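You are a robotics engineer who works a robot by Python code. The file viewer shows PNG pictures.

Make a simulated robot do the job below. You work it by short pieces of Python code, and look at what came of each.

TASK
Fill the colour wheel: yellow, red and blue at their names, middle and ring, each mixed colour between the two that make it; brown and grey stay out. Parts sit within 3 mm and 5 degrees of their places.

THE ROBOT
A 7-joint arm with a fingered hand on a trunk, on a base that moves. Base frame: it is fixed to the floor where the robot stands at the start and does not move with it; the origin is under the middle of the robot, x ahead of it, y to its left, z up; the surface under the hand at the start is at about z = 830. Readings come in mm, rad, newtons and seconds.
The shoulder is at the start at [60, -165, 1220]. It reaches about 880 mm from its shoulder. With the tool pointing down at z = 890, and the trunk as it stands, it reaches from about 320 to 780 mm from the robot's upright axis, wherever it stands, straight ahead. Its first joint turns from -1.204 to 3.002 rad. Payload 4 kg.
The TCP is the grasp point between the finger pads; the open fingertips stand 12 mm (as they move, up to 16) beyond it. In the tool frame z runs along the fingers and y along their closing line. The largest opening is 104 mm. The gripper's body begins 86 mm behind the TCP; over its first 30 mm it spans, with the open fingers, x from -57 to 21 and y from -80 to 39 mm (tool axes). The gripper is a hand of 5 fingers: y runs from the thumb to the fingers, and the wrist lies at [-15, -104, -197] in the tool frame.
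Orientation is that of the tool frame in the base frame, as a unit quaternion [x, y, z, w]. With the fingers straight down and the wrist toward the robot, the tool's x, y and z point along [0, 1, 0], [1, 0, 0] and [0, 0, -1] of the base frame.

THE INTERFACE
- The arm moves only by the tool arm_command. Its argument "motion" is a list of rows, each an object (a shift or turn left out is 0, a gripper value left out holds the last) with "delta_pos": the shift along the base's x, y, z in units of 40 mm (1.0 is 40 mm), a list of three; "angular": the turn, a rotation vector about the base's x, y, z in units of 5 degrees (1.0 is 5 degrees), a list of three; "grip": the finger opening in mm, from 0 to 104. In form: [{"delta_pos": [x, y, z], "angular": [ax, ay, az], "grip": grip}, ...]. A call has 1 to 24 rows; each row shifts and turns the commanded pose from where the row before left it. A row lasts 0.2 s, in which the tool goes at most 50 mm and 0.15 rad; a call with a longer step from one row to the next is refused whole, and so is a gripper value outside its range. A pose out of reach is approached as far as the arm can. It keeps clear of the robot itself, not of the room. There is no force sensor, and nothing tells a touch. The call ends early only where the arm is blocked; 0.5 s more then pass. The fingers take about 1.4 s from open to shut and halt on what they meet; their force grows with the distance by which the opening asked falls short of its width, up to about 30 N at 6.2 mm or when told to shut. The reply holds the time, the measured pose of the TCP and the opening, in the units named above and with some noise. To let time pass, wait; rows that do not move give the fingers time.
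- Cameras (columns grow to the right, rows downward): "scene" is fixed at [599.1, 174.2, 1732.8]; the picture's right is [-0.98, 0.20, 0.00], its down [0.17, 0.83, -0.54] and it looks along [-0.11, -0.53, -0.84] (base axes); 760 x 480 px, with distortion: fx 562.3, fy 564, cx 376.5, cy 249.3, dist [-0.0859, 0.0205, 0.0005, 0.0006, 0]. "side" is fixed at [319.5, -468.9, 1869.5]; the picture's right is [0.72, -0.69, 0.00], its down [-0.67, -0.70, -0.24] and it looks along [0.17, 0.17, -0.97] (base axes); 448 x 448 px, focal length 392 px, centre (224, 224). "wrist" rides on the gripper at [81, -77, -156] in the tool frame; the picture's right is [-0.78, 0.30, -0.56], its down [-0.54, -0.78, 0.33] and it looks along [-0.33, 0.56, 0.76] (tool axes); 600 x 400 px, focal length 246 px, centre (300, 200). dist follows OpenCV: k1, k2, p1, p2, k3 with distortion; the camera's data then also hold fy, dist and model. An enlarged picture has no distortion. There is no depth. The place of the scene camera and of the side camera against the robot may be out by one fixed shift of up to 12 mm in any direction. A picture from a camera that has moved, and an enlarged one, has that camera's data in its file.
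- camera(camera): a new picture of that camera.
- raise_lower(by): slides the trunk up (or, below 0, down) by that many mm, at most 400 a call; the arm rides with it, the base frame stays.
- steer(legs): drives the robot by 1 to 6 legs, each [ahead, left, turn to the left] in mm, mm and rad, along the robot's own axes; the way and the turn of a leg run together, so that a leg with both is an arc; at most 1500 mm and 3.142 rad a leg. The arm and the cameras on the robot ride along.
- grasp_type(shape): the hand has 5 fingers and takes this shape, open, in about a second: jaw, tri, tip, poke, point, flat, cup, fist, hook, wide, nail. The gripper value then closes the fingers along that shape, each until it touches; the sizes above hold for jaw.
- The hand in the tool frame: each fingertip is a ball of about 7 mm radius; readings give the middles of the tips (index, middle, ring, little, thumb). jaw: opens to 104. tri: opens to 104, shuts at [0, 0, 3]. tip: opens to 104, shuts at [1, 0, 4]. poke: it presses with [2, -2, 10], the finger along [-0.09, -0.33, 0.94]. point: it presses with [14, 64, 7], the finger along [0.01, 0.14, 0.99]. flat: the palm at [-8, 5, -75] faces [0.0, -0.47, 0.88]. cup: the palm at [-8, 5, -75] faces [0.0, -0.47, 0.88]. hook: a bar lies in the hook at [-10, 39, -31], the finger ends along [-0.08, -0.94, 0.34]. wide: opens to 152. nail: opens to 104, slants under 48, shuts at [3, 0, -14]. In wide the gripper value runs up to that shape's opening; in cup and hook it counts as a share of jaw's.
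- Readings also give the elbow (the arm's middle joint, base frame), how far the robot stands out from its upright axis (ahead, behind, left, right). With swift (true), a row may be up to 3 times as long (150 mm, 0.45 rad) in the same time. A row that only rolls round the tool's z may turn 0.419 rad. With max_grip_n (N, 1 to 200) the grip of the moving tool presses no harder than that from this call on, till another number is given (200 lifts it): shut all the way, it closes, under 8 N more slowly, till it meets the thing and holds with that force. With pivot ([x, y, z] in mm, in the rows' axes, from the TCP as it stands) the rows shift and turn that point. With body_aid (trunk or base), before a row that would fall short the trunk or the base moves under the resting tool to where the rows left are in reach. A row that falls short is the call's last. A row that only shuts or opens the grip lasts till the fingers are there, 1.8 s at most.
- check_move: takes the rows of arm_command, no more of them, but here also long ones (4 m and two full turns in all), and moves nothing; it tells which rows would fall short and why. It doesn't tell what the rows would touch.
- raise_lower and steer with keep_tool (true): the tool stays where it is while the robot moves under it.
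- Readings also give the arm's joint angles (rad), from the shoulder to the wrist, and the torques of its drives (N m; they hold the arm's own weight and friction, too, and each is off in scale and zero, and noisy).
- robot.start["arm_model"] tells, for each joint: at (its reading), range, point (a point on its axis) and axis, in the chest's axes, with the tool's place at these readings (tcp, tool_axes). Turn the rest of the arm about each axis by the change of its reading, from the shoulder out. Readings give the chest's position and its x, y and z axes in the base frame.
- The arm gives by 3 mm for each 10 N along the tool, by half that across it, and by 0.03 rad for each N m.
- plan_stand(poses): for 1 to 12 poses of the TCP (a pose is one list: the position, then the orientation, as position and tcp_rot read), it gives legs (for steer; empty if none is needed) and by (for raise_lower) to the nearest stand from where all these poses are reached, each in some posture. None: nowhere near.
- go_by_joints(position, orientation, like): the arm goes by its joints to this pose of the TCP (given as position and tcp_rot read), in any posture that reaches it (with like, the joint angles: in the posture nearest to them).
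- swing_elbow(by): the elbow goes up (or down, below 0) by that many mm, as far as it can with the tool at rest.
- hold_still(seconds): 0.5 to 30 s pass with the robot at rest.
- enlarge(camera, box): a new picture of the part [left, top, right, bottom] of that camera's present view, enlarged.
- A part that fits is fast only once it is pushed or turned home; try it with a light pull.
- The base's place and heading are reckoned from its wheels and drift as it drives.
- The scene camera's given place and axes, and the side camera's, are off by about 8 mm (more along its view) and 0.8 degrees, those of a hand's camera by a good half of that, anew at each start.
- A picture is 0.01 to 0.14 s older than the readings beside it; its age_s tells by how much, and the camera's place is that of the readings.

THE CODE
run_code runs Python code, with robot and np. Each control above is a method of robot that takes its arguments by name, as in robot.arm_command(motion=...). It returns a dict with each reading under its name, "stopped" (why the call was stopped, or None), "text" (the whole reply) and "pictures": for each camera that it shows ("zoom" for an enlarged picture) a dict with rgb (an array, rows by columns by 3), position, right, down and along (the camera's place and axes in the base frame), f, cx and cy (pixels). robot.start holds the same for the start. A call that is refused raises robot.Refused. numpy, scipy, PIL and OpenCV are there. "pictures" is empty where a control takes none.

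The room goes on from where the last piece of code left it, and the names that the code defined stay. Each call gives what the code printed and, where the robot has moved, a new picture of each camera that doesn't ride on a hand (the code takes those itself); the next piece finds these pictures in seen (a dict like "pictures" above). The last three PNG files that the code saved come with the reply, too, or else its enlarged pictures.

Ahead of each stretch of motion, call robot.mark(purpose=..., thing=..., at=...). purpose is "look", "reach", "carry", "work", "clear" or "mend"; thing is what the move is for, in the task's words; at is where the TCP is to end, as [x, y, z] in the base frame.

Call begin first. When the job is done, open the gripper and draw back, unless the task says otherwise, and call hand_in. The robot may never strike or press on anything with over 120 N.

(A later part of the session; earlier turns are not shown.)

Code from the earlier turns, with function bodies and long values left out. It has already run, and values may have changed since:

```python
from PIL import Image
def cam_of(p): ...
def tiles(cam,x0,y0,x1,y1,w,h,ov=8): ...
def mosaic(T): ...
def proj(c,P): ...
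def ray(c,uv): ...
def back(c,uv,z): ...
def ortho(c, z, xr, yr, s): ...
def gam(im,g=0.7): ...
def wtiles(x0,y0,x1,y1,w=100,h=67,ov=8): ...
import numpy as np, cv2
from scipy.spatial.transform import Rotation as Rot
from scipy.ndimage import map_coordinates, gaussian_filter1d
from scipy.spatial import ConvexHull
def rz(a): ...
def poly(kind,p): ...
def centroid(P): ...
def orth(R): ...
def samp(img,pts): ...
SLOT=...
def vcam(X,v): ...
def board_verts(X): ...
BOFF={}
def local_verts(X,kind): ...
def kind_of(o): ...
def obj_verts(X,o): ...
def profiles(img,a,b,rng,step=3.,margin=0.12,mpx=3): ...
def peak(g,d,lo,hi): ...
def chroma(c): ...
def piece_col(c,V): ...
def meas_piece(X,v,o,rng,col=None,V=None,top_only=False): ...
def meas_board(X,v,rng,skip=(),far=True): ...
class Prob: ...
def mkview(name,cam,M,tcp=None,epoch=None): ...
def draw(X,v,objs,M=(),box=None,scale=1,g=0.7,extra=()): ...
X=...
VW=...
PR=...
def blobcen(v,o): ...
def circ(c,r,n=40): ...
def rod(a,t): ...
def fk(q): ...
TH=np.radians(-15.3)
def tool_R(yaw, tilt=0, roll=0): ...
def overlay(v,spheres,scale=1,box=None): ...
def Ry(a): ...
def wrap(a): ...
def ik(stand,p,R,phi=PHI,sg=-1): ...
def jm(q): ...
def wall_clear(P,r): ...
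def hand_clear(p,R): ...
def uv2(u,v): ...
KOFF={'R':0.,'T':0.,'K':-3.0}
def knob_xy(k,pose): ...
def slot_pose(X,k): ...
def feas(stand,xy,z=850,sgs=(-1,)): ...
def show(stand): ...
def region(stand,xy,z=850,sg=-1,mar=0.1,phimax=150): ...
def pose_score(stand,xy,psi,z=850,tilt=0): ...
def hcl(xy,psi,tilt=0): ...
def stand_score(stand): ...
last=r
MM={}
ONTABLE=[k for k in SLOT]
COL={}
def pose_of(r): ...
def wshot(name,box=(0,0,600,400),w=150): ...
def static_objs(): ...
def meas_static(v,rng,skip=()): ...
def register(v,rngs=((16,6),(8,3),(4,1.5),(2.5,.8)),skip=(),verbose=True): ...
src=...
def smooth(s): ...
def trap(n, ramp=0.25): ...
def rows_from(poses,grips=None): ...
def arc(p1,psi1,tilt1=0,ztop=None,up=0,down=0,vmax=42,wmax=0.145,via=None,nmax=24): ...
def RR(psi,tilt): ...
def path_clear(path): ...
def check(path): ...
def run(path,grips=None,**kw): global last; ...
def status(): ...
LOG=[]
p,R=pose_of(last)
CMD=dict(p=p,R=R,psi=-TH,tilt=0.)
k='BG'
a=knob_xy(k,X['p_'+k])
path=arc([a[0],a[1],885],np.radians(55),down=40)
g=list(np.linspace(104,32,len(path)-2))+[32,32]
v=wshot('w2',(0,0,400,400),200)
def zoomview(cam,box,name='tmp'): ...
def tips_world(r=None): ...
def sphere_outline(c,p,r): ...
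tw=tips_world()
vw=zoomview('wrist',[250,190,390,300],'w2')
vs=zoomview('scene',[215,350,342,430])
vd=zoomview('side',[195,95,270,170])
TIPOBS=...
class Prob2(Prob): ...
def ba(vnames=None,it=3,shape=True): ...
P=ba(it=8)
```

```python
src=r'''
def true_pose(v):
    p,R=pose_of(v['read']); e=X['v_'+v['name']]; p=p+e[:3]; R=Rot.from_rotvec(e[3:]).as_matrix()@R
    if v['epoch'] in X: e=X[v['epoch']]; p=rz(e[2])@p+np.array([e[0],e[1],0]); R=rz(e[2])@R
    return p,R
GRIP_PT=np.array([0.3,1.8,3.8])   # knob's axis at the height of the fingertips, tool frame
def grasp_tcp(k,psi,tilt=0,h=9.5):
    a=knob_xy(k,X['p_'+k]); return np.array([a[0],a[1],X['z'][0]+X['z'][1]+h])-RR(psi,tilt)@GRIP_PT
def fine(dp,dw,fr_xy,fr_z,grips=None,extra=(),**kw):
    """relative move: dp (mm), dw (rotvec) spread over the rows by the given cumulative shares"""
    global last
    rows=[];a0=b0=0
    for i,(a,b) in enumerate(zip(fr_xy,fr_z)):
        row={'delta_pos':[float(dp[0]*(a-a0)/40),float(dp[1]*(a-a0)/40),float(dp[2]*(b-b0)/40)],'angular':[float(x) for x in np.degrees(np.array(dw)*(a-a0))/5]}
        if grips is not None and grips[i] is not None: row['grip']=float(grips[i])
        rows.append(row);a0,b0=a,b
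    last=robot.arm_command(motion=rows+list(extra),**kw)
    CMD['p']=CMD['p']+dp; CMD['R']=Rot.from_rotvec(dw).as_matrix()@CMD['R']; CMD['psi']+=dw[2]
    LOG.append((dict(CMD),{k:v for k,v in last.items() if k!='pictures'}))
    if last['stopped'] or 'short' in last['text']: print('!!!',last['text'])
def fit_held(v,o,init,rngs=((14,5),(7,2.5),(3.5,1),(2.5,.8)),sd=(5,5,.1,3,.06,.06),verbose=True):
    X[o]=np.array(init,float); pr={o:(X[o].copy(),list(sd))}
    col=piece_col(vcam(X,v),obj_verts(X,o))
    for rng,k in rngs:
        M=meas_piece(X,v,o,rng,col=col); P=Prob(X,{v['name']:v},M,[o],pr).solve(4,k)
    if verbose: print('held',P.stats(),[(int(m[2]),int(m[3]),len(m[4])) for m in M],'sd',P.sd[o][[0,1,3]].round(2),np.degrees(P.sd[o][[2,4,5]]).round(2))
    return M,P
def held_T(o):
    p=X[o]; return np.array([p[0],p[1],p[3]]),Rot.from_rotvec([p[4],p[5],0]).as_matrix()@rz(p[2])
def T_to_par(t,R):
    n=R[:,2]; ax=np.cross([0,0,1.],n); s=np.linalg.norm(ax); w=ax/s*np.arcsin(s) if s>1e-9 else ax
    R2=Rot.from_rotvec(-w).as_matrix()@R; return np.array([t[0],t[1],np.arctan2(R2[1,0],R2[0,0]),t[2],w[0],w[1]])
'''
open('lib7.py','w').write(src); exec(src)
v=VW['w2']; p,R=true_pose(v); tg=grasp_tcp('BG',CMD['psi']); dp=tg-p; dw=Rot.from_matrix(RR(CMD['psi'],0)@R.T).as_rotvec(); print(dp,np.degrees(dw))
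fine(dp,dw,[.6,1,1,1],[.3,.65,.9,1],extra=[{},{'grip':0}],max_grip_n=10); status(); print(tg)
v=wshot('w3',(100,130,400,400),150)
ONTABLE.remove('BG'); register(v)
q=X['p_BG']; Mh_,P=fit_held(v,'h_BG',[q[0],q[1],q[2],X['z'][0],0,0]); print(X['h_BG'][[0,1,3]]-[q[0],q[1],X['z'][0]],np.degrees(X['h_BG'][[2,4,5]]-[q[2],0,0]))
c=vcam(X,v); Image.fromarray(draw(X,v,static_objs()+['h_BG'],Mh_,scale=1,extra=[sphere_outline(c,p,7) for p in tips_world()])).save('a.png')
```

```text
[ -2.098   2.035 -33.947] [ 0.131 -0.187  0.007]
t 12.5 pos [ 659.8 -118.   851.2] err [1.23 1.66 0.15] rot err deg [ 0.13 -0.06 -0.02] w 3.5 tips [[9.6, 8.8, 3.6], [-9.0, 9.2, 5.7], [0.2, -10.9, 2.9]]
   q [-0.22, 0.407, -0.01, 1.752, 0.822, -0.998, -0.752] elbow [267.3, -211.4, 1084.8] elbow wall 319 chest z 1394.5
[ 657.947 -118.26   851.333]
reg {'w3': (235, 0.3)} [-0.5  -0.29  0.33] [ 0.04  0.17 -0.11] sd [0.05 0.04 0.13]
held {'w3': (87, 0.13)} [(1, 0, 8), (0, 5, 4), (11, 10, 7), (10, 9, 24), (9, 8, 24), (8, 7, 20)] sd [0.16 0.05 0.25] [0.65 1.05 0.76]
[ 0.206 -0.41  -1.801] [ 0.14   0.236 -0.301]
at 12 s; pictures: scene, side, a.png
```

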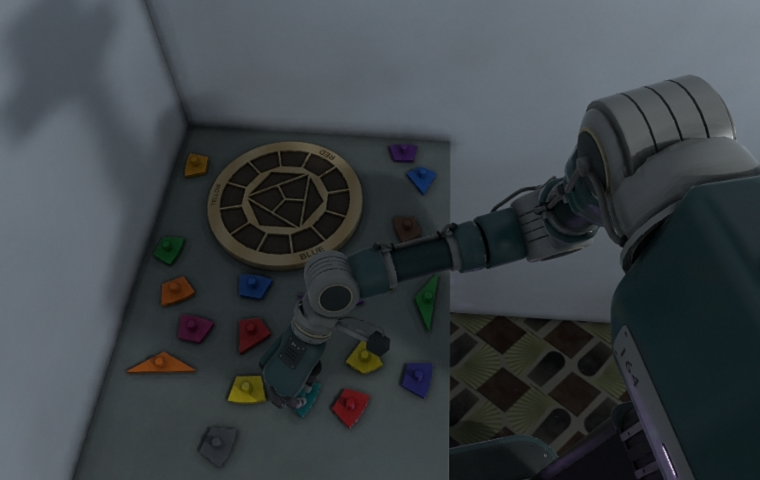

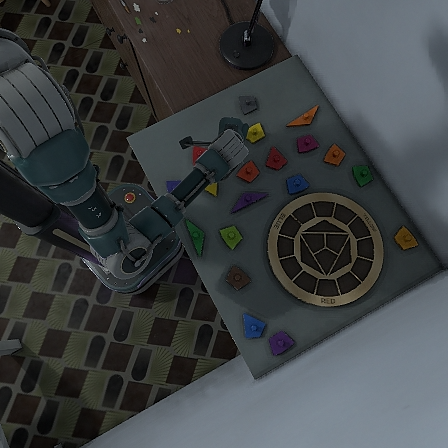

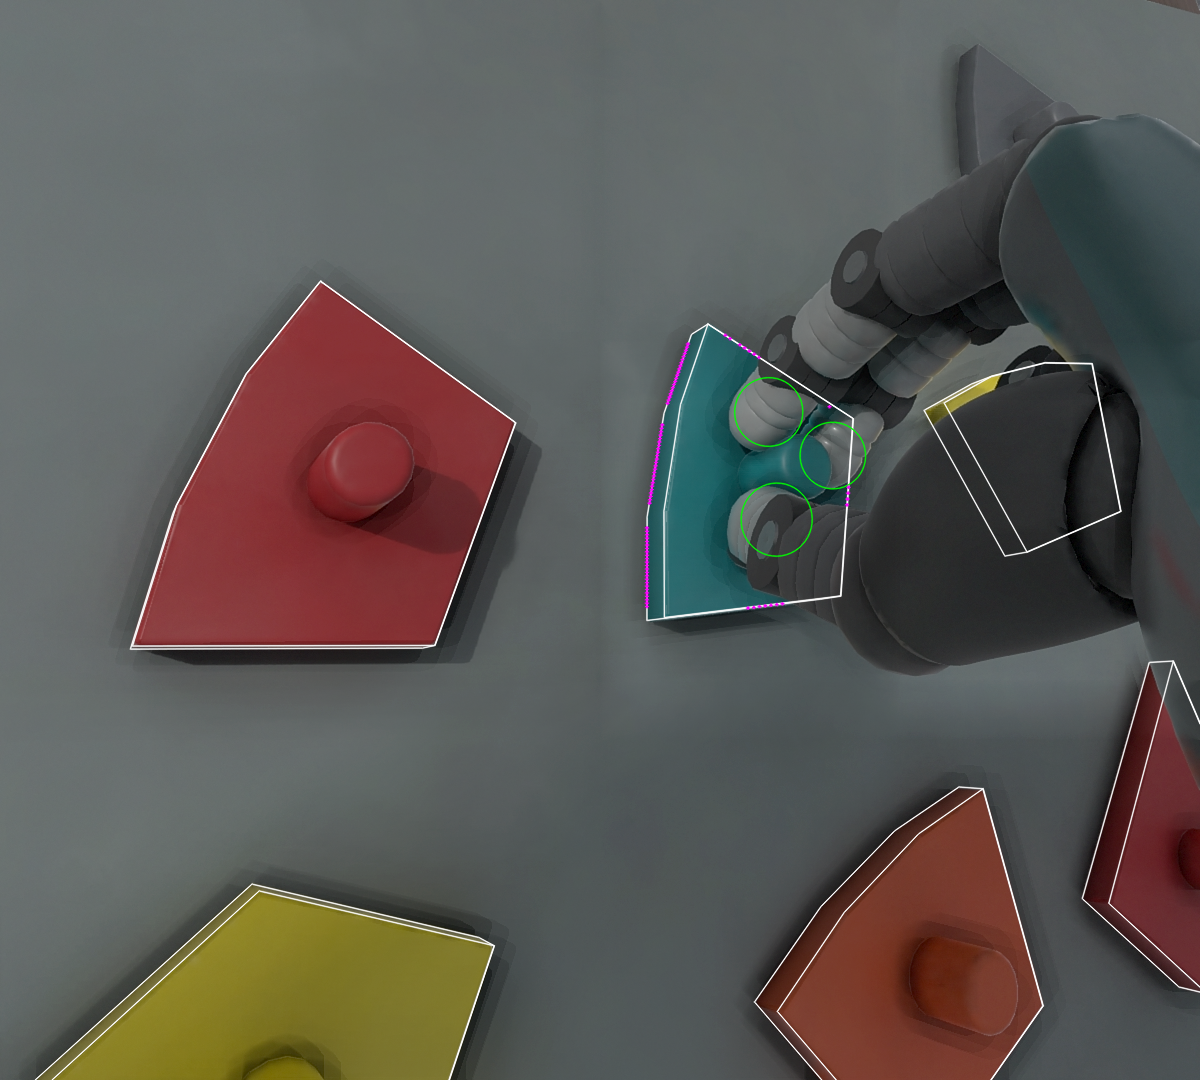

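```python
src=r'''
def inhand_from(v,o):
    p,R=true_pose(v); t,Rp=held_T(o); return R.T@(t-p),R.T@Rp
def tcp_for(k,IH,zbot):
    sp=slot_pose(X,k); Rp=rz(sp[2]); R=Rp@IH[1].T; return np.array([sp[0],sp[1],zbot])-R@IH[0],R
def psi_tilt(R,near):
    y=R[:,0]; psi=np.arctan2(y[1],y[0])-np.pi/2-TH; psi=near+wrap(psi-near)
    M_=RR(psi,0).T@R; return psi,-np.arctan2(M_[2,1],M_[2,2])
def ztop(): return X['z'][0]+X['z'][2]
def gaps(k,o):
    """least play (mm) of the held piece's underside to each pocket wall"""
    a,n=BOFF[k]; Pk=board_verts(X)[a:a+n,:2]; V=obj_verts(X,o); B=V[len(V)//2:,:2]
    e=np.roll(Pk,-1,0)-Pk; nn=np.c_[e[:,1],-e[:,0]]/np.linalg.norm(e,axis=1)[:,None]
    return np.array([((Pk[i]-B)@nn[i]).min() for i in range(n)])
def report(k,o):
    sp=slot_pose(X,k); h=X[o]; V=obj_verts(X,o); B=V[len(V)//2:,2]-ztop()
    print('off xy',(h[:2]-sp[:2]).round(2),'yaw',np.degrees(wrap(h[2]-sp[2])).round(2),'tilt',np.degrees(h[4:]).round(2),'under side over rim',B.min().round(2),B.max().round(2),'gaps',gaps(k,o).round(2))
'''
open('lib8.py','w').write(src); exec(src)
P=ba(it=3); print(P.stats(),X['z'],X['shR'])
v=VW['w3']; Mh_,P=fit_held(v,'h_BG',[q[0],q[1],q[2],X['z'][0],0,0],sd=(5,5,.1,.01,1e-4,1e-4)); print(X['h_BG'][[0,1]]-X['p_BG'][:2],np.degrees(X['h_BG'][2]-X['p_BG'][2]))
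IH=inhand_from(v,'h_BG'); print(IH[0])
tp,tR=tcp_for('BG',IH,ztop()+4); psi,tl=psi_tilt(tR,CMD['psi']+wrap(slot_pose(X,'BG')[2]-X['p_BG'][2])); print(tp,np.degrees([psi,tl]))
CMD['R']=RR(CMD['psi'],CMD['tilt'])
path=arc(tp,psi,0,up=48,down=26); print(len(path),check(path),path_clear(path))
robot.mark(purpose='carry',thing='blue-green ring piece',at=[float(tp[0]),float(tp[1]),float(tp[2]-9)])
run(path); status()
v=wshot('w4',(100,130,400,400),150); register(v,skip=['BG'])
p,R=true_pose(v); init=T_to_par(p+R@IH[0],R@IH[1])
Mh_,P=fit_held(v,'h_BG',init,sd=(3,3,.05,.3,.01,.01)); print('change in hand',(X['h_BG']-init)[[0,1,3]],np.degrees((X['h_BG']-init)[[2,4,5]])); report('BG','h_BG')
Image.fromarray(draw(X,v,['h_BG'],Mh_+MM['w4'],scale=1)).save('a.png')
```

```text
{'scene0': (3525, 0.16), 'side0': (2069, 0.15), 'w0': (2541, 0.17), 'w1': (1430, 0.22), 'w2': (384, 0.26), 'w3': (235, 0.26), 'tips': (10, 0.24)} [830.211   7.686  18.245   4.748] [ 83.142  20.007 123.567  30.814 127.084  11.158]
held {'w3': (86, 0.43)} [(1, 0, 7), (0, 5, 4), (11, 10, 6), (10, 9, 24), (9, 8, 24), (8, 7, 21)] sd [0.05 0.05 0.01] [0.13 0.01 0.01]
[-0.662 -0.177] -0.05697997670955002
[ 1.472  0.011 21.131]
[ 670.085 -409.405  873.583] [-13.933   0.32 ]
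13 every row is in reach 202.92079845831483
t 15.5 pos [ 669.4 -407.8  873.9] err [-0.69  1.6   0.32] rot err deg [-0.1  -0.06 -0.1 ] w 0.0 tips [[9.5, 7.7, 4.3], [-8.7, 7.9, 5.1], [0.0, -10.0, 4.3]]
   q [-0.119, 0.342, 0.539, 1.541, 0.356, -0.965, -0.009] elbow [295.1, -200.6, 1078.9] elbow wall 336 chest z 1395.1
reg {'w4': (655, 0.16)} [-1.32  0.78  0.28] [-0.03 -0.01  0.09] sd [0.02 0.02 0.04]
held {'w4': (34, 0.24)} [(1, 0, 6), (11, 10, 24), (10, 9, 4)] sd [0.06 0.22 0.27] [0.27 0.56 0.43]
change in hand [ 2.773 -1.246 -0.196] [-2.227  0.244  0.449]
off xy [0.67 1.1 ] yaw -2.24 tilt [0.16 0.72] under side over rim 3.98 4.77 gaps [-0.28 -0.32 -1.   -1.51  0.71  1.13]
at 16 s; pictures: scene, side, a.png
```

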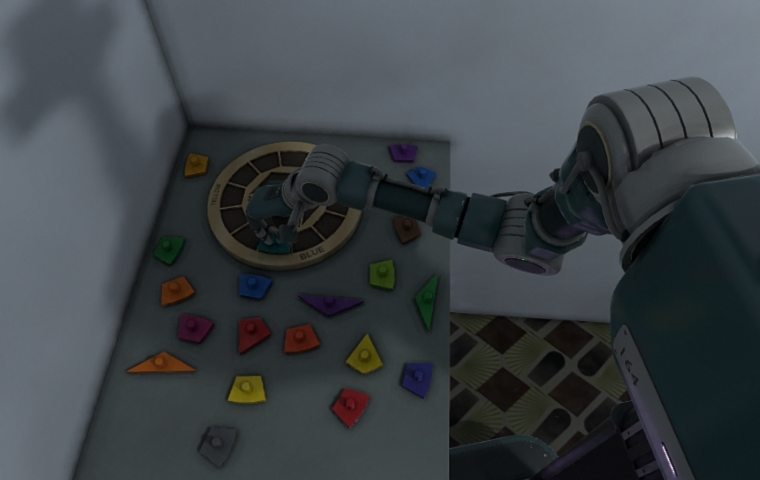

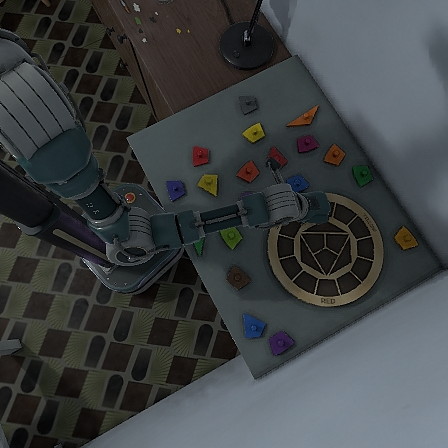

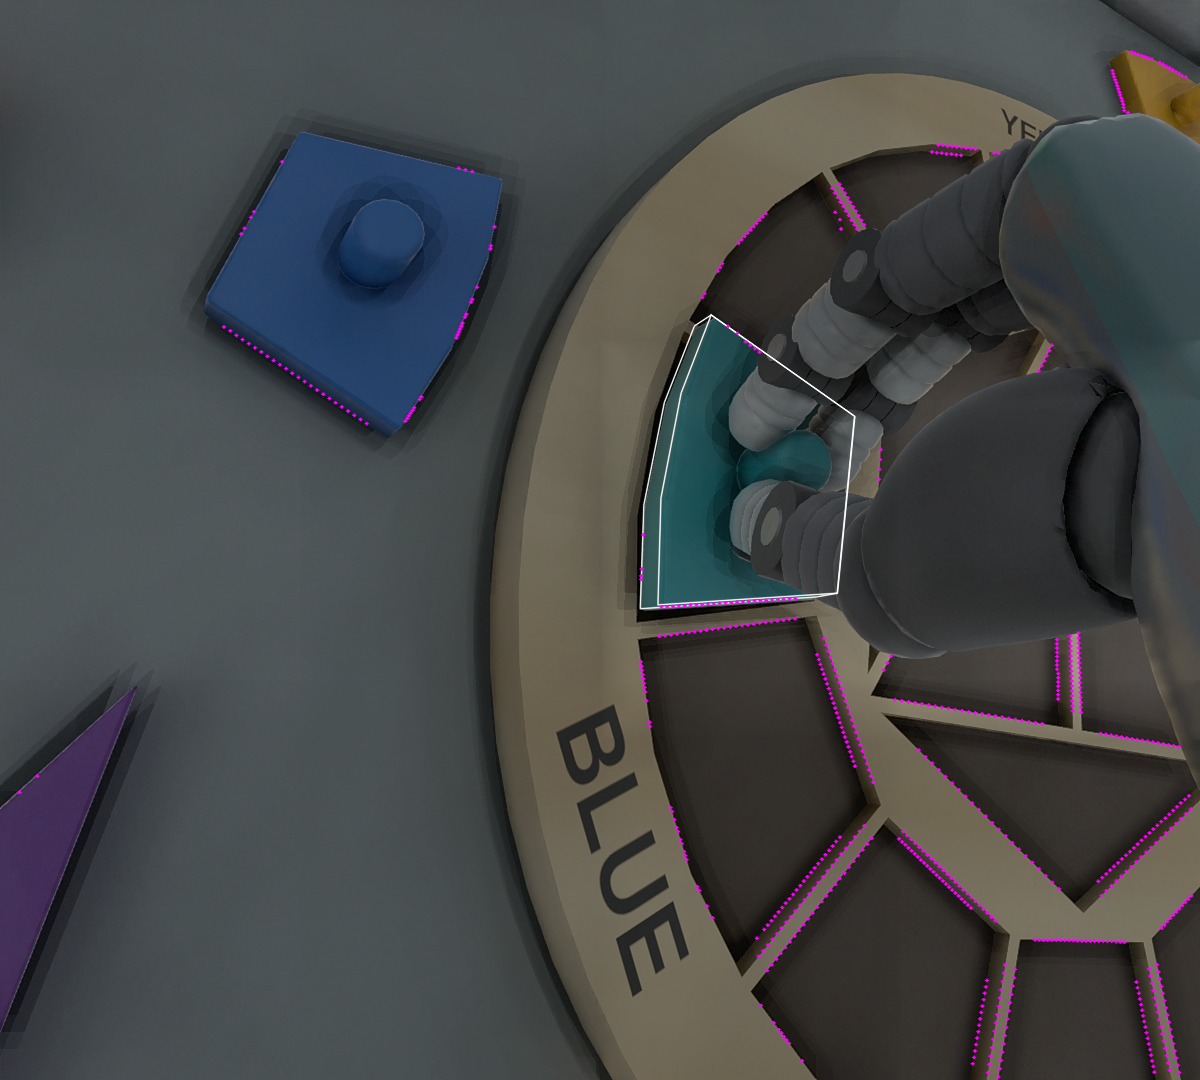

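```python
Image.fromarray(draw(X,v,[],box=[600,280,920,660],scale=3,g=.55)).save('a.png')
vs=zoomview('scene',[212,195,339,275],'s4')
Image.fromarray(draw(X,vs,['h_BG'],scale=2.5,g=.6,box=[200,100,560,400])).save('b.png')
c=vcam(X,v); V=obj_verts(X,'h_BG'); uv=proj(c,V); col=piece_col(c,V); print(col)
base,nn,d,pr=profiles(c['rgb'],uv[9],uv[8],6); print(nn,d[::4]); print(pr[len(pr)//2,::4].round().T)
V=obj_verts(X,'p_B'); uv=proj(c,V); print(COL[('wrist','B')],piece_col(c,V))
base,nn,d,pr=profiles(c['rgb'],uv[4],uv[5],6); print(nn); print(pr[len(pr)//2,::4].round().T)
base,nn,d,pr=profiles(c['rgb'],uv[0],uv[5],6); print(nn); print(pr[len(pr)//2,::4].round().T)
```

```text
[0.13  0.419 0.449]
[-0.981 -0.196] [-10.  -9.  -8.  -7.  -6.  -5.  -4.  -3.  -2.  -1.   0.   1.   2.   3.   4.   5.   6.   7.   8.   9.  10.]
[[28. 28. 27. 27. 27. 26. 26. 28. 27.  4.  0.  1.  2.  1.  1.  2. 17. 35. 34. 34. 35.]
 [52. 52. 50. 50. 48. 47. 45. 46. 41. 10.  1.  1.  2.  1.  1.  1. 15. 33. 32. 32. 33.]
 [51. 51. 50. 49. 47. 46. 45. 45. 40. 10.  0.  1.  1.  0.  0.  0. 11. 26. 24. 24. 25.]]
[0.144 0.302 0.554] [0.154 0.295 0.55 ]
[-0.232  0.973]
[[26. 25. 25. 25. 25. 21. 19. 20. 18. 18. 33. 35. 20. 18. 19. 19. 19. 19. 19. 19. 20.]
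 [31. 30. 30. 30. 30. 25. 23. 24. 23. 23. 42. 49. 38. 38. 38. 38. 38. 39. 38. 38. 38.]
 [33. 32. 33. 32. 33. 28. 25. 26. 26. 32. 59. 76. 72. 73. 73. 73. 73. 73. 73. 73. 73.]]
[-0.871 -0.492]
[[20. 19. 19. 19. 18. 18. 17. 17. 20. 27. 25.  9.  9. 10. 10. 10. 12. 21. 21. 21. 20.]
 [39. 39. 38. 39. 38. 38. 37. 36. 37. 40. 33. 14. 12. 12. 13. 13. 16. 24. 25. 24. 24.]
 [73. 74. 74. 74. 73. 72. 71. 69. 67. 66. 51. 22. 14. 13. 14. 13. 16. 25. 26. 25. 25.]]
at 16 s; pictures: a.png, b.png
```

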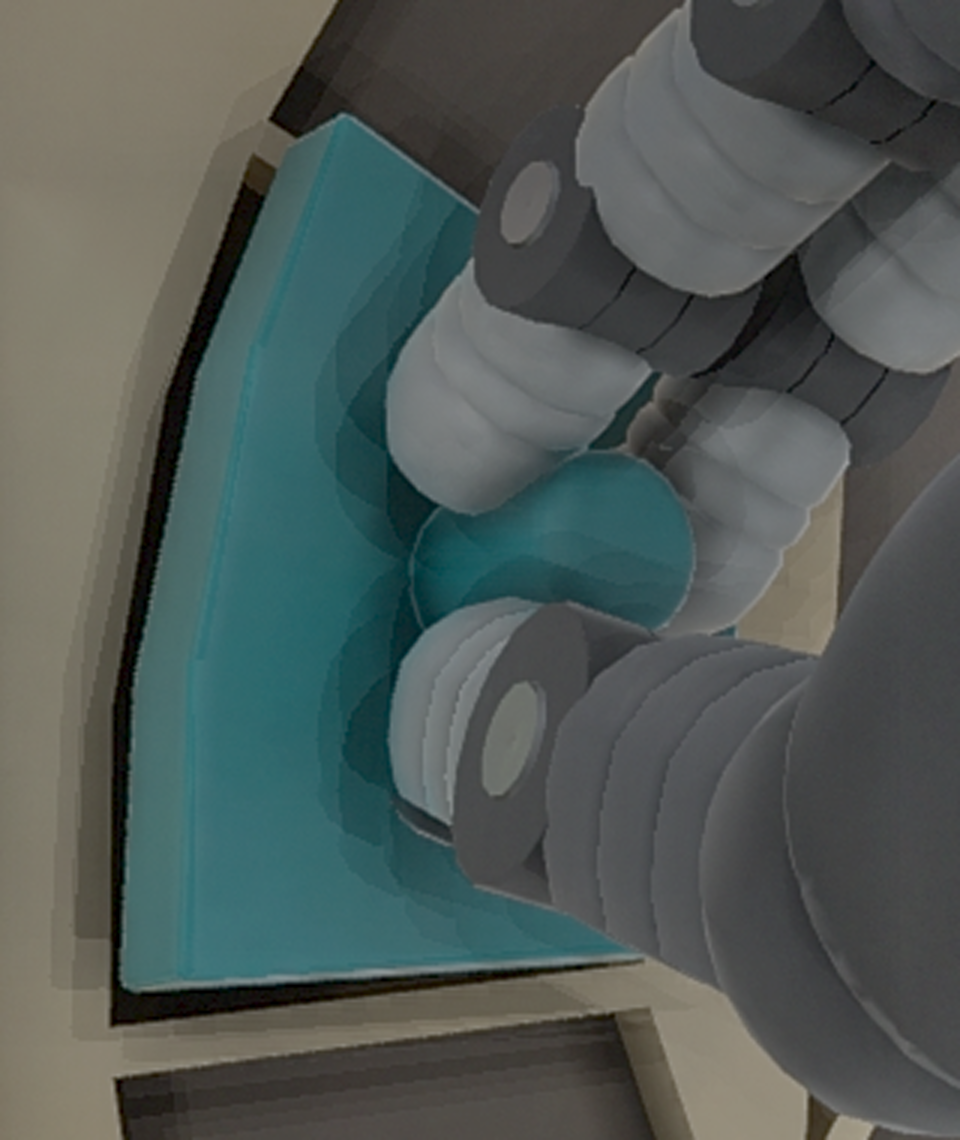

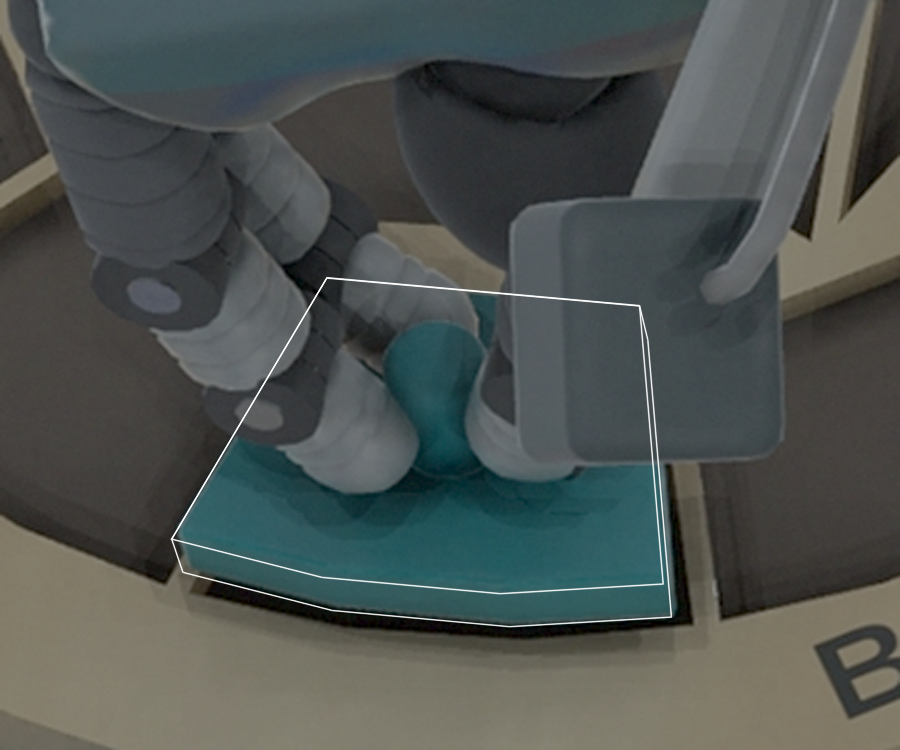

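```python
src=r'''
def meas_piece(X,v,o,rng,col=None,V=None,top_only=False):
    c=vcam(X,v); V=obj_verts(X,o) if V is None else V
    if (((V-c['pos'])@c['R'][2])<20).any(): return []
    uv=proj(c,V); H,W=c['rgb'].shape[:2]
    if uv[:,0].max()<0 or uv[:,1].max()<0 or uv[:,0].min()>W or uv[:,1].min()>H: return []
    if col is None: col=COL[(v['cam'],o.split('_')[1])]
    sat=np.linalg.norm(col-1/3); dr=(col-1/3)/sat
    n=len(V)//2; out=[]; seated=(o[0]=='s') or top_only
    hull=ConvexHull(uv).vertices
    for i,j in zip(hull,np.roll(hull,-1)):
        if (i<n)!=(j<n): continue
        if seated and i>=n: continue
        r=profiles(c['rgb'],uv[i],uv[j],rng,step=2.5,margin=.05,mpx=4,nmax=60)
        if r is None: continue
        base,nn,d,pr=r
        if nn@(uv[i]-uv.mean(0))<0: nn=-nn; pr=pr[:,::-1]
        prs=gaussian_filter1d(pr,2.5,axis=1); ch=(prs+5)/(prs+5).sum(-1,keepdims=True)-1/3
        al=ch@dr; sim=np.minimum(al/sat,1)-1.3*np.maximum(np.linalg.norm(ch-al[...,None]*dr,axis=-1)/sat-.1,0); sim=np.clip(sim,0,1)
        g2=np.linalg.norm(np.gradient(prs,axis=1),axis=-1); pts=[]
        sin=(np.roll(sim,10,1)+np.roll(sim,14,1))/2; sout=(np.roll(sim,-10,1)+np.roll(sim,-14,1))/2
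        for q in range(len(base)):
            g=g2[q]; cand=np.nonzero((g[1:-1]>g[:-2])&(g[1:-1]>=g[2:])&(abs(d[1:-1])<=rng))[0]+1
            cand=cand[(sin[q,cand]>.35)&(sout[q,cand]<.5)&(sin[q,cand]-sout[q,cand]>.28)&(g[cand]>.6)]
            if not len(cand): continue
            a=cand[np.argmax(g[cand]*(sin[q,cand]-sout[q,cand])/(1+(d[cand]/(rng*.8))**2))]
            den=g[a-1]-2*g[a]+g[a+1]
            pts.append(base[q]+(d[a]+.125*(g[a-1]-g[a+1])/den)*nn)
        if len(pts)>=3: out.append((v['name'],o,i,j,np.array(pts)))
    return out
def profiles(img,a,b,rng,step=3.,margin=0.12,mpx=3,nmax=24):
    L=np.linalg.norm(b-a); m=max(margin*L,mpx)
    if L-2*m<2: return None
    n=int(np.clip((L-2*m)/step,2,nmax)); t=(b-a)/L; nn=np.array([t[1],-t[0]])
    s=np.linspace(m,L-m,n); base=a+s[:,None]*t
    d=np.arange(-rng-4,rng+4.01,0.25)
    pts=base[:,None]+d[None,:,None]*nn
    H,W=img.shape[:2]
    ok=(pts[...,0].min(1)>2)&(pts[...,0].max(1)<W-2)&(pts[...,1].min(1)>2)&(pts[...,1].max(1)<H-2)
    if ok.sum()<1: return None
    pts=pts[ok];base=base[ok]
    pr=sum(samp(img,pts+o*t).astype(np.float32) for o in(-1.2,0,1.2))/3
    return base,nn,d,pr
BASEC={k:cam_of(robot.start['pictures'][k]) for k in('scene','side')}
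def fixedshot(cam,p,name):
    u=proj(vcam(X,mkview('x',cam,BASEC[cam])),np.array(p,float))
    if cam=='scene':
        x=(u-[376.5,249.3])/562.3; r2=x@x; u=x*(1-.0859*r2+.0205*r2*r2)*562.3+[376.5,249.3]; w,h,W,H=127,80,760,480
    else: w,h,W,H=75,75,448,448
    x0=np.clip(u[0]-w/2,0,W-w);y0=np.clip(u[1]-h/2,0,H-h)
    v=zoomview(cam,[x0,y0,x0+w,y0+h],name); VW[name]=v; return v
def fit_multi(vs,o,init,sd=(4,4,.08,1.,.05,.05),rngs=((3.5,1.),(1.8,.5),(.9,.25),(.55,.16),(.5,.16)),verbose=True,top_only=False):
    X[o]=np.array(init,float); pr={o:(X[o].copy(),list(sd))}
    for rmm,kmm in rngs:
        M=[]
        for v in vs:
            c=vcam(X,v); ppm=c['f']/((obj_verts(X,o).mean(0)-c['pos'])@c['R'][2])
            M+=meas_piece(X,v,o,max(1.8,rmm*ppm),top_only=top_only)
        P=Prob(X,{v['name']:v for v in vs},M,[o],pr).solve(4,max(.6,kmm*4))
    if verbose: print('held',P.stats(),'edges',[m[0][0]+str(int(m[2]))+':'+str(len(m[4])) for m in M],'sd',P.sd[o].round(3) if len(X[o])==3 else (P.sd[o][[0,1,3]].round(2),np.degrees(P.sd[o][[2,4,5]]).round(2)))
    return M,P
def panel(vs,o,M,size=480,half=55,lines=True):
    ims=[]
    for v in vs:
        c=vcam(X,v); cen=obj_verts(X,o).mean(0); u=proj(c,cen); r=int(half*c['f']/((cen-c['pos'])@c['R'][2]))
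        im=draw(X,v,[o] if lines else [],[m for m in M if m[1]==o],box=[u[0]-r,u[1]-r,u[0]+r,u[1]+r],scale=size/(2*r),g=.6)
        out=np.zeros((size,size,3),np.uint8); h,w=min(size,im.shape[0]),min(size,im.shape[1]); out[:h,:w]=im[:h,:w]; ims.append(out)
    return np.hstack(ims)
'''
open('lib9.py','w').write(src); exec(src)
# measure the earlier views anew with the better edge finder
for vn in('scene0','side0','w0','w1','w2','w3','w4'):
    v_=VW[vn]; Mx=meas_board(X,v_,2.5,skip=['BG'] if vn=='w4' else [])
    for k in SLOT:
        if k=='BG' and vn in('w3','w4'): continue
        Mx+=meas_piece(X,v_,'p_'+k,3)
    MM[vn]=Mx
P=ba(it=4); print(P.stats())
for f in('cam_wrist','z','board','shR','shK','shT','pkR','pkK','pkT','v_w1','v_w2','v_w3','v_w4'): print(f,X[f])
v=VW['w4']; register(v,rngs=((3,1),(2.5,.8)),skip=['BG'])
vs=fixedshot('scene',X['h_BG'][[0,1,3]],'s4'); vd=fixedshot('side',X['h_BG'][[0,1,3]],'d4')
p,R=true_pose(v); init=T_to_par(p+R@IH[0],R@IH[1])
Mh_,P=fit_multi([v,vs,vd],'h_BG',init); report('BG','h_BG'); print('change in hand',(X['h_BG']-init)[[0,1,3]],np.degrees((X['h_BG']-init)[[2,4,5]]))
Image.fromarray(panel([v,vs,vd],'h_BG',Mh_,560,45)).save('a.png')
```

```text
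{'scene0': (5283, 0.2), 'side0': (3185, 0.17), 'w0': (3817, 0.21), 'w1': (2464, 0.21), 'w2': (1046, 0.24), 'w3': (789, 0.23), 'w4': (914, 0.16), 'tips': (10, 0.49)}
cam_wrist [ 0.67  -1.945 -7.942 -0.005  0.005 -0.     0.   ]
z [829.356   7.667  18.233   4.745]
board [ 644.52  -512.01    -0.256]
shR [ 83.073  20.025 123.628  30.876 127.116  11.123]
shK [ 2.823 20.822 31.224 74.961]
shT [42.339 60.4   77.168]
pkR [ 82.832  20.572 124.514  31.737 128.14   11.218]
pkK [ 1.841 20.349 32.097 76.   ]
pkT [41.107 62.658 77.317]
v_w1 [ 0.256 -0.411  0.708 -0.001  0.     0.   ]
v_w2 [ 0.403  0.159 -0.141  0.001 -0.     0.   ]
v_w3 [-0.231 -0.157 -0.091  0.001  0.001 -0.001]
v_w4 [-0.431  0.4    0.06  -0.001  0.     0.001]
reg {'w4': (916, 0.16)} [-0.43  0.4   0.06] [-0.03  0.    0.06] sd [0.02 0.02 0.04]
held {'w4': (191, 0.84), 's4': (108, 0.89), 'd4': (8, 0.15)} edges ['w1:20', 'w0:12', 'w5:54', 'w10:38', 'w9:38', 'w8:29', 's1:15', 's0:8', 's5:16', 's10:23', 's9:25', 's8:21', 'd0:8'] sd (array([0.07, 0.1 , 0.16]), array([0.23, 0.17, 0.29]))
off xy [0.65 2.2 ] yaw -1.55 tilt [12.43 -5.15] under side over rim -4.28 6.7 gaps [ 0.49 -0.8  -1.4  -1.96  1.16  2.94]
change in hand [ 2.438 -0.604 -3.68 ] [-1.473 12.514 -5.436]
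at 16 s; pictures: a.png
```

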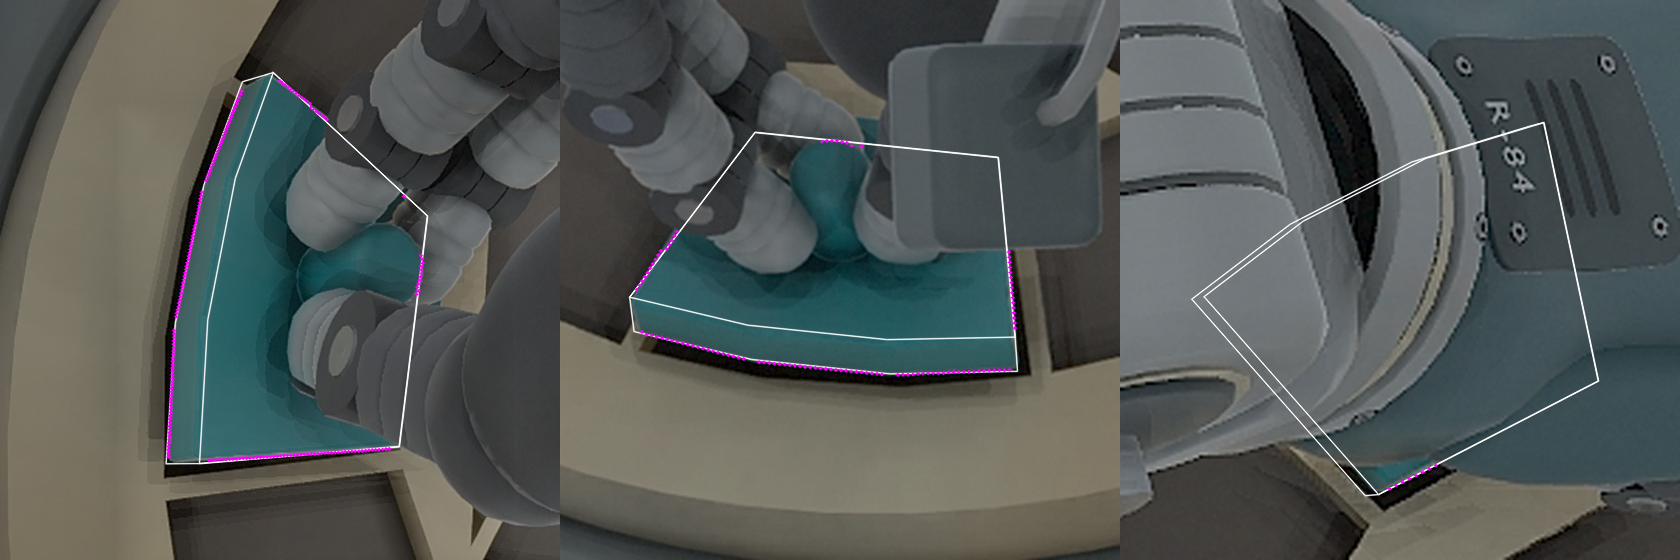

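```python
src=r'''
_mp=meas_piece
def knob_pts(X,o,r=6.5):
    V=obj_verts(X,o); n=len(V)//2; L=local_verts(X,kind_of(o))
    A=np.linalg.lstsq(np.c_[L,np.ones(len(L))],V,rcond=None)[0]
    K=np.concatenate([circ([KOFF[kind_of(o)],0,X['z'][1]+h],r,16) for h in(0,16)]); return np.c_[K,np.ones(len(K))]@A
def meas_piece(X,v,o,rng,col=None,V=None,top_only=False):
    M=_mp(X,v,o,rng,col,V,top_only)
    if not M: return M
    c=vcam(X,v); ku=proj(c,knob_pts(X,o,7.3)); hl=ConvexHull(ku).equations; uv=proj(c,obj_verts(X,o)); out=[]
    for (vn,oo,i,j,pts) in M:
        ok=(pts@hl[:,:2].T+hl[:,2]).max(1)>rng*.7
        if o[0] in 'hs':
            t=uv[j]-uv[i]; t/=np.linalg.norm(t); nn=np.array([t[1],-t[0]]); nn*=np.sign(nn@(uv[i]-uv.mean(0)))
            co=sum(samp(c['rgb'],(pts+nn*d+t*e)[None])[0].astype(float) for d in(3,4.5) for e in(-1,1))/4
            m=co.mean(1); grey=(m>14)&(np.ptp(co,axis=1)<.28*m)&(co[:,0]-co[:,2]<.04*m)
            ok&=~grey
        if ok.sum()>=3: out.append((vn,oo,i,j,pts[ok]))
    return out
'''
open('lib10.py','w').write(src); exec(src)
Mh_,P=fit_multi([v,vs,vd],'h_BG',init); report('BG','h_BG'); print('change in hand',(X['h_BG']-init)[[0,1,3]],np.degrees((X['h_BG']-init)[[2,4,5]]))
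Image.fromarray(panel([v,vs,vd],'h_BG',Mh_,560,45)).save('a.png')
def tri2(obs):
    A=np.zeros((3,3));b=np.zeros(3)
    for v_,uv in obs:
        c=vcam(X,v_); d=ray(c,np.array(uv,float)); Q=np.eye(3)-np.outer(d,d); A+=Q;b+=Q@c['pos']
    return np.linalg.solve(A,b)
for nm,a_,b_ in(('index DIP hub',(777,348),(303.6,265.2)),('index PIP hub',(854,265),(261.2,217.2))): print(nm,R.T@(tri2([(v,a_),(vs,b_)])-p))
```

```text
held {'w4': (183, 0.21), 's4': (110, 0.24), 'd4': (8, 0.33)} edges ['w1:19', 'w11:60', 'w10:37', 'w9:37', 'w8:30', 's1:15', 's0:4', 's11:23', 's10:22', 's9:25', 's8:21', 'd6:8'] sd (array([0.04, 0.09, 0.14]), array([0.19, 0.27, 0.34]))
off xy [0.24 1.13] yaw -2.07 tilt [ 2.09 -1.36] under side over rim 2.89 5.2 gaps [ 0.17 -0.17 -0.88 -1.47  0.34  1.08]
change in hand [ 2.028 -1.671 -1.148] [-1.999  2.175 -1.644]
index DIP hub [20.491 18.008  0.713]
index PIP hub [ 29.154  19.024 -37.096]
at 16 s; pictures: a.png
```

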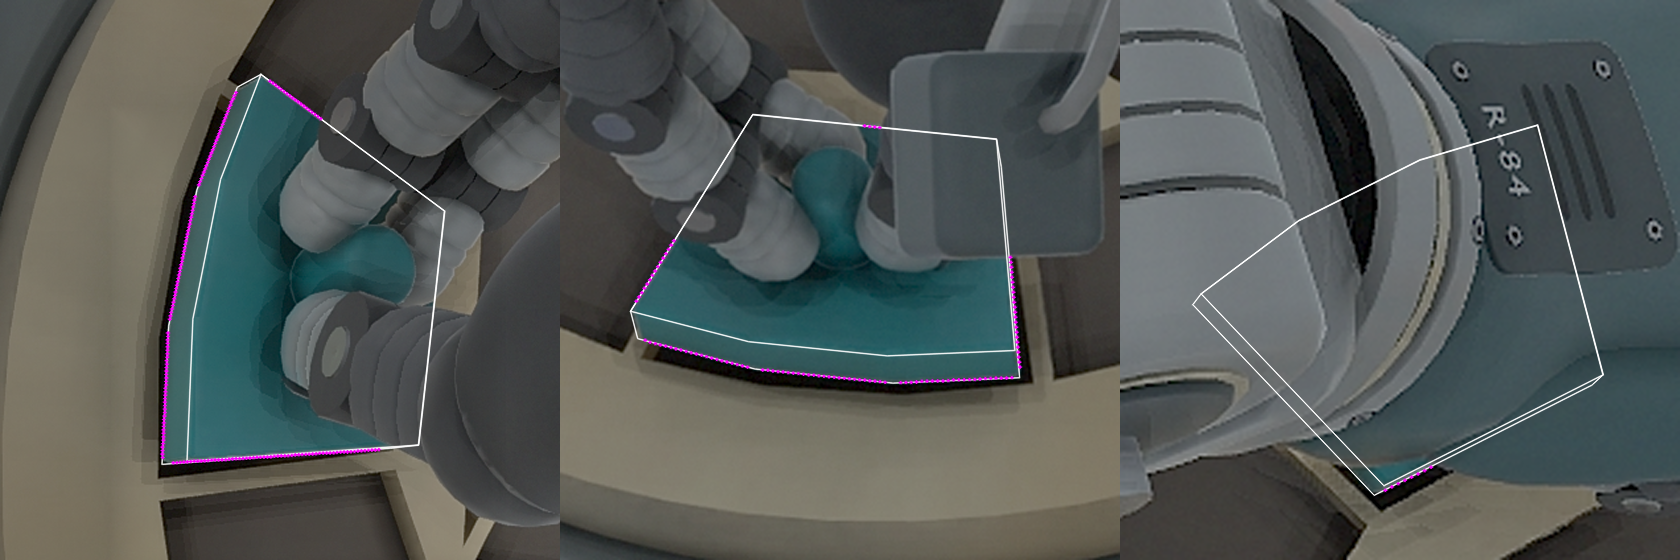

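```python
src=r'''
def correction(k,o,v,zbot,tiltgain=1.):
    sp=slot_pose(X,k); t,Rp=held_T(o); p,R=true_pose(v); h=X[o]
    Rt=Rot.from_rotvec([h[4]*(1-tiltgain),h[5]*(1-tiltgain),0]).as_matrix()@rz(sp[2])
    D=Rt@Rp.T; return np.array([sp[0],sp[1],zbot])+D@(p-t)-p,Rot.from_matrix(D).as_rotvec()
NV=[10]
def look_held(k,IH,sd=(4,4,.08,1.5,.05,.05),rngs=((3.5,1.),(1.8,.5),(.9,.25),(.55,.16),(.5,.16)),fn='a.png',box=(160,130,400,370)):
    NV[0]+=1; n=str(NV[0]); o='h_'+k
    v=wshot('w'+n,box,130); register(v,rngs=((12,5),(6,2),(3,1),(2.5,.8)),skip=[k])
    p,R=true_pose(v); init=T_to_par(p+R@IH[0],R@IH[1])
    vs=fixedshot('scene',init[[0,1,3]],'s'+n); vd=fixedshot('side',init[[0,1,3]],'d'+n)
    M,P=fit_multi([v,vs,vd],o,init,sd=sd,rngs=rngs); d=X[o]-init; d[2]=wrap(d[2])
    print('change in hand',d[[0,1,3]].round(2),np.degrees(d[[2,4,5]]).round(2)); report(k,o)
    if fn: Image.fromarray(panel([v,vs,vd],o,M,520,48 if SLOT[k][0]=='R' else 66)).save(fn)
    return v,inhand_from(v,o)
'''
open('lib11.py','w').write(src); exec(src)
IH=inhand_from(v,'h_BG')
dp,dw=correction('BG','h_BG',v,ztop()+1.3); print(dp,np.degrees(dw)); p0,R0=true_pose(v)
fine(dp,dw,[.6,1,1],[.3,.7,1]); status()
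v,IH=look_held('BG',IH,sd=(2,2,.03,.5,.015,.015)); p1,R1=true_pose(v); print('moved',p1-p0,np.degrees(Rot.from_matrix(R1@R0.T).as_rotvec()))
```

```text
[ 0.248 -0.399 -2.764] [-2.115  1.319  2.074]
t 16.5 pos [ 669.4 -407.5  871.5] err [-0.93  2.3   0.68] rot err deg [-0.23 -0.04  0.25] w 0.0 tips [[9.5, 7.7, 4.3], [-8.7, 7.9, 5.1], [0.0, -10.0, 4.3]]
   q [-0.124, 0.349, 0.517, 1.541, 0.333, -0.953, -0.031] elbow [294.6, -204.7, 1078.2] elbow wall 332 chest z 1395.1
reg {'w11': (787, 0.17)} [ 1.92 -0.11  0.51] [-0.07 -0.04  0.03] sd [0.02 0.02 0.03]
held {'w11': (189, 0.15), 's11': (90, 0.36), 'd11': (25, 0.22)} edges ['w1:19', 'w11:60', 'w10:43', 'w9:43', 'w8:24', 's1:14', 's11:8', 's10:22', 's9:25', 's8:21', 'd6:15', 'd11:10'] sd (array([0.04, 0.09, 0.16]), array([0.15, 0.52, 0.31]))
change in hand [-1.89 -0.19 -0.54] [-0.4  -0.4   0.18]
off xy [ 0.22 -0.06] yaw -0.09 tilt [-0.57  0.16] under side over rim 1.35 1.81 gaps [0.44 0.62 0.63 0.64 0.89 0.59]
moved [ 2.35  -0.209 -1.954] [-2.288  1.299  2.38 ]
at 17 s; pictures: scene, side, a.png
```

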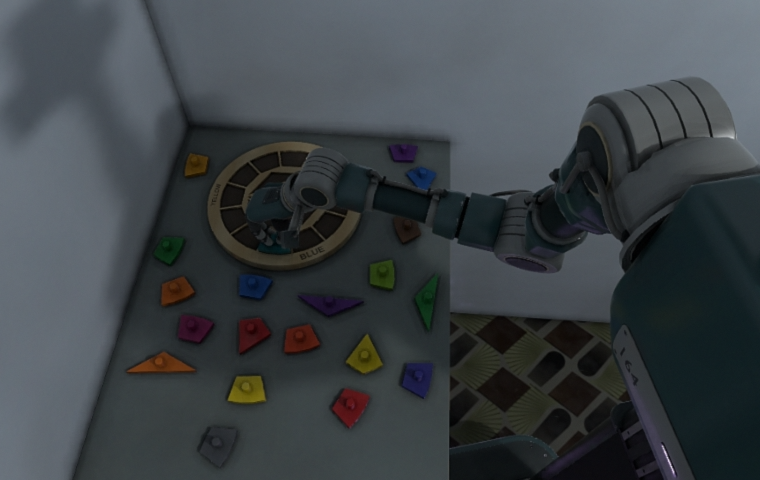

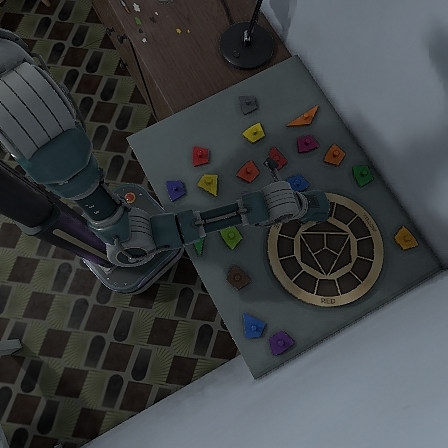

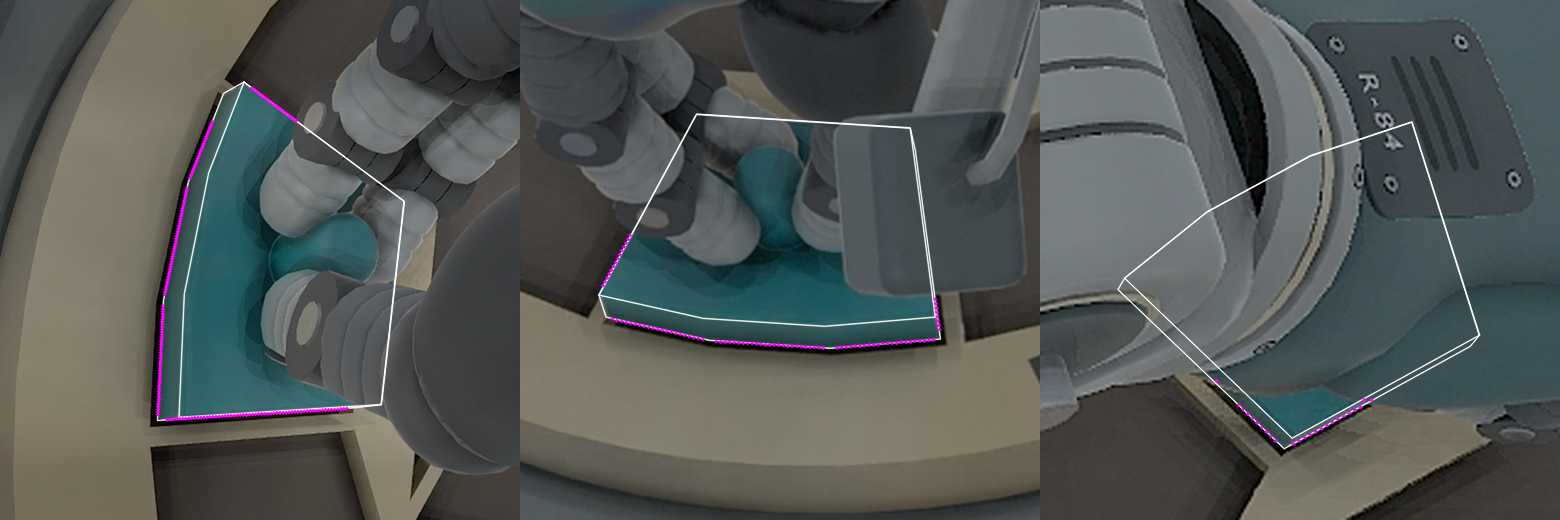

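```python
for n in('w1','w2','w3','w4','w11'):
    v_=VW[n]; p_,R_=pose_of(v_['read']); print(n,R_.T@(v_['p0']-p_),(v_['R0']@R_).round(4).ravel(),X['v_'+n][:3])
dp,dw=correction('BG','h_BG',v,ztop()-X['z'][3]-0.3,tiltgain=0); print(dp,np.degrees(dw))
fine(dp,dw,[1,1,1],[.35,.75,1]); status()
v,IH=look_held('BG',IH,sd=(2,2,.03,1.5,.015,.015))
```

```text
w1 [  81.719  -77.919 -154.875] [-0.777  0.295 -0.556 -0.534 -0.777  0.333 -0.334  0.556  0.761] [ 0.256 -0.411  0.708]
w2 [  80.435  -77.553 -155.446] [-0.777  0.296 -0.556 -0.534 -0.778  0.332 -0.334  0.555  0.762] [ 0.403  0.159 -0.141]
w3 [  81.974  -78.715 -155.437] [-0.775  0.296 -0.558 -0.536 -0.775  0.333 -0.335  0.558  0.76 ] [-0.231 -0.157 -0.091]
w4 [  81.017  -75.738 -155.613] [-0.776  0.297 -0.556 -0.535 -0.778  0.331 -0.334  0.554  0.763] [-0.433  0.403  0.063]
w11 [  80.366  -77.794 -154.779] [-0.777  0.294 -0.557 -0.533 -0.778  0.333 -0.336  0.555  0.761] [ 1.917 -0.106  0.509]
[-0.227  0.057 -6.616] [0.    0.001 0.095]
t 17.5 pos [ 670.3 -408.1  866.2] err [0.19 1.65 2.  ] rot err deg [-0.27 -0.2  -0.1 ] w 0.0 tips [[9.5, 7.7, 4.3], [-8.7, 7.9, 5.1], [0.0, -10.0, 4.3]]
   q [-0.124, 0.346, 0.513, 1.525, 0.332, -0.935, -0.033] elbow [294.0, -202.5, 1080.1] elbow wall 334 chest z 1395.1
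reg {'w12': (790, 0.17)} [-0.13  0.11  0.65] [-0.06  0.1   0.14] sd [0.02 0.02 0.03]
held {'w12': (134, 0.63), 's12': (85, 0.88), 'd12': (20, 0.73)} edges ['w1:16', 'w11:27', 'w10:43', 'w9:35', 'w8:13', 's1:14', 's11:5', 's10:22', 's9:24', 's8:20', 'd6:13', 'd11:7'] sd (array([0.07, 0.12, 0.21]), array([0.17, 0.65, 0.33]))
change in hand [-0.01 -0.25  0.9 ] [-1.74  0.55  4.01]
off xy [-0.92 -0.71] yaw -1.97 tilt [-0.05  4.15] under side over rim -5.2 -0.81 gaps [ 0.39  1.96  1.19  0.49 -0.74 -0.98]
at 18 s; pictures: scene, side, a.png
```

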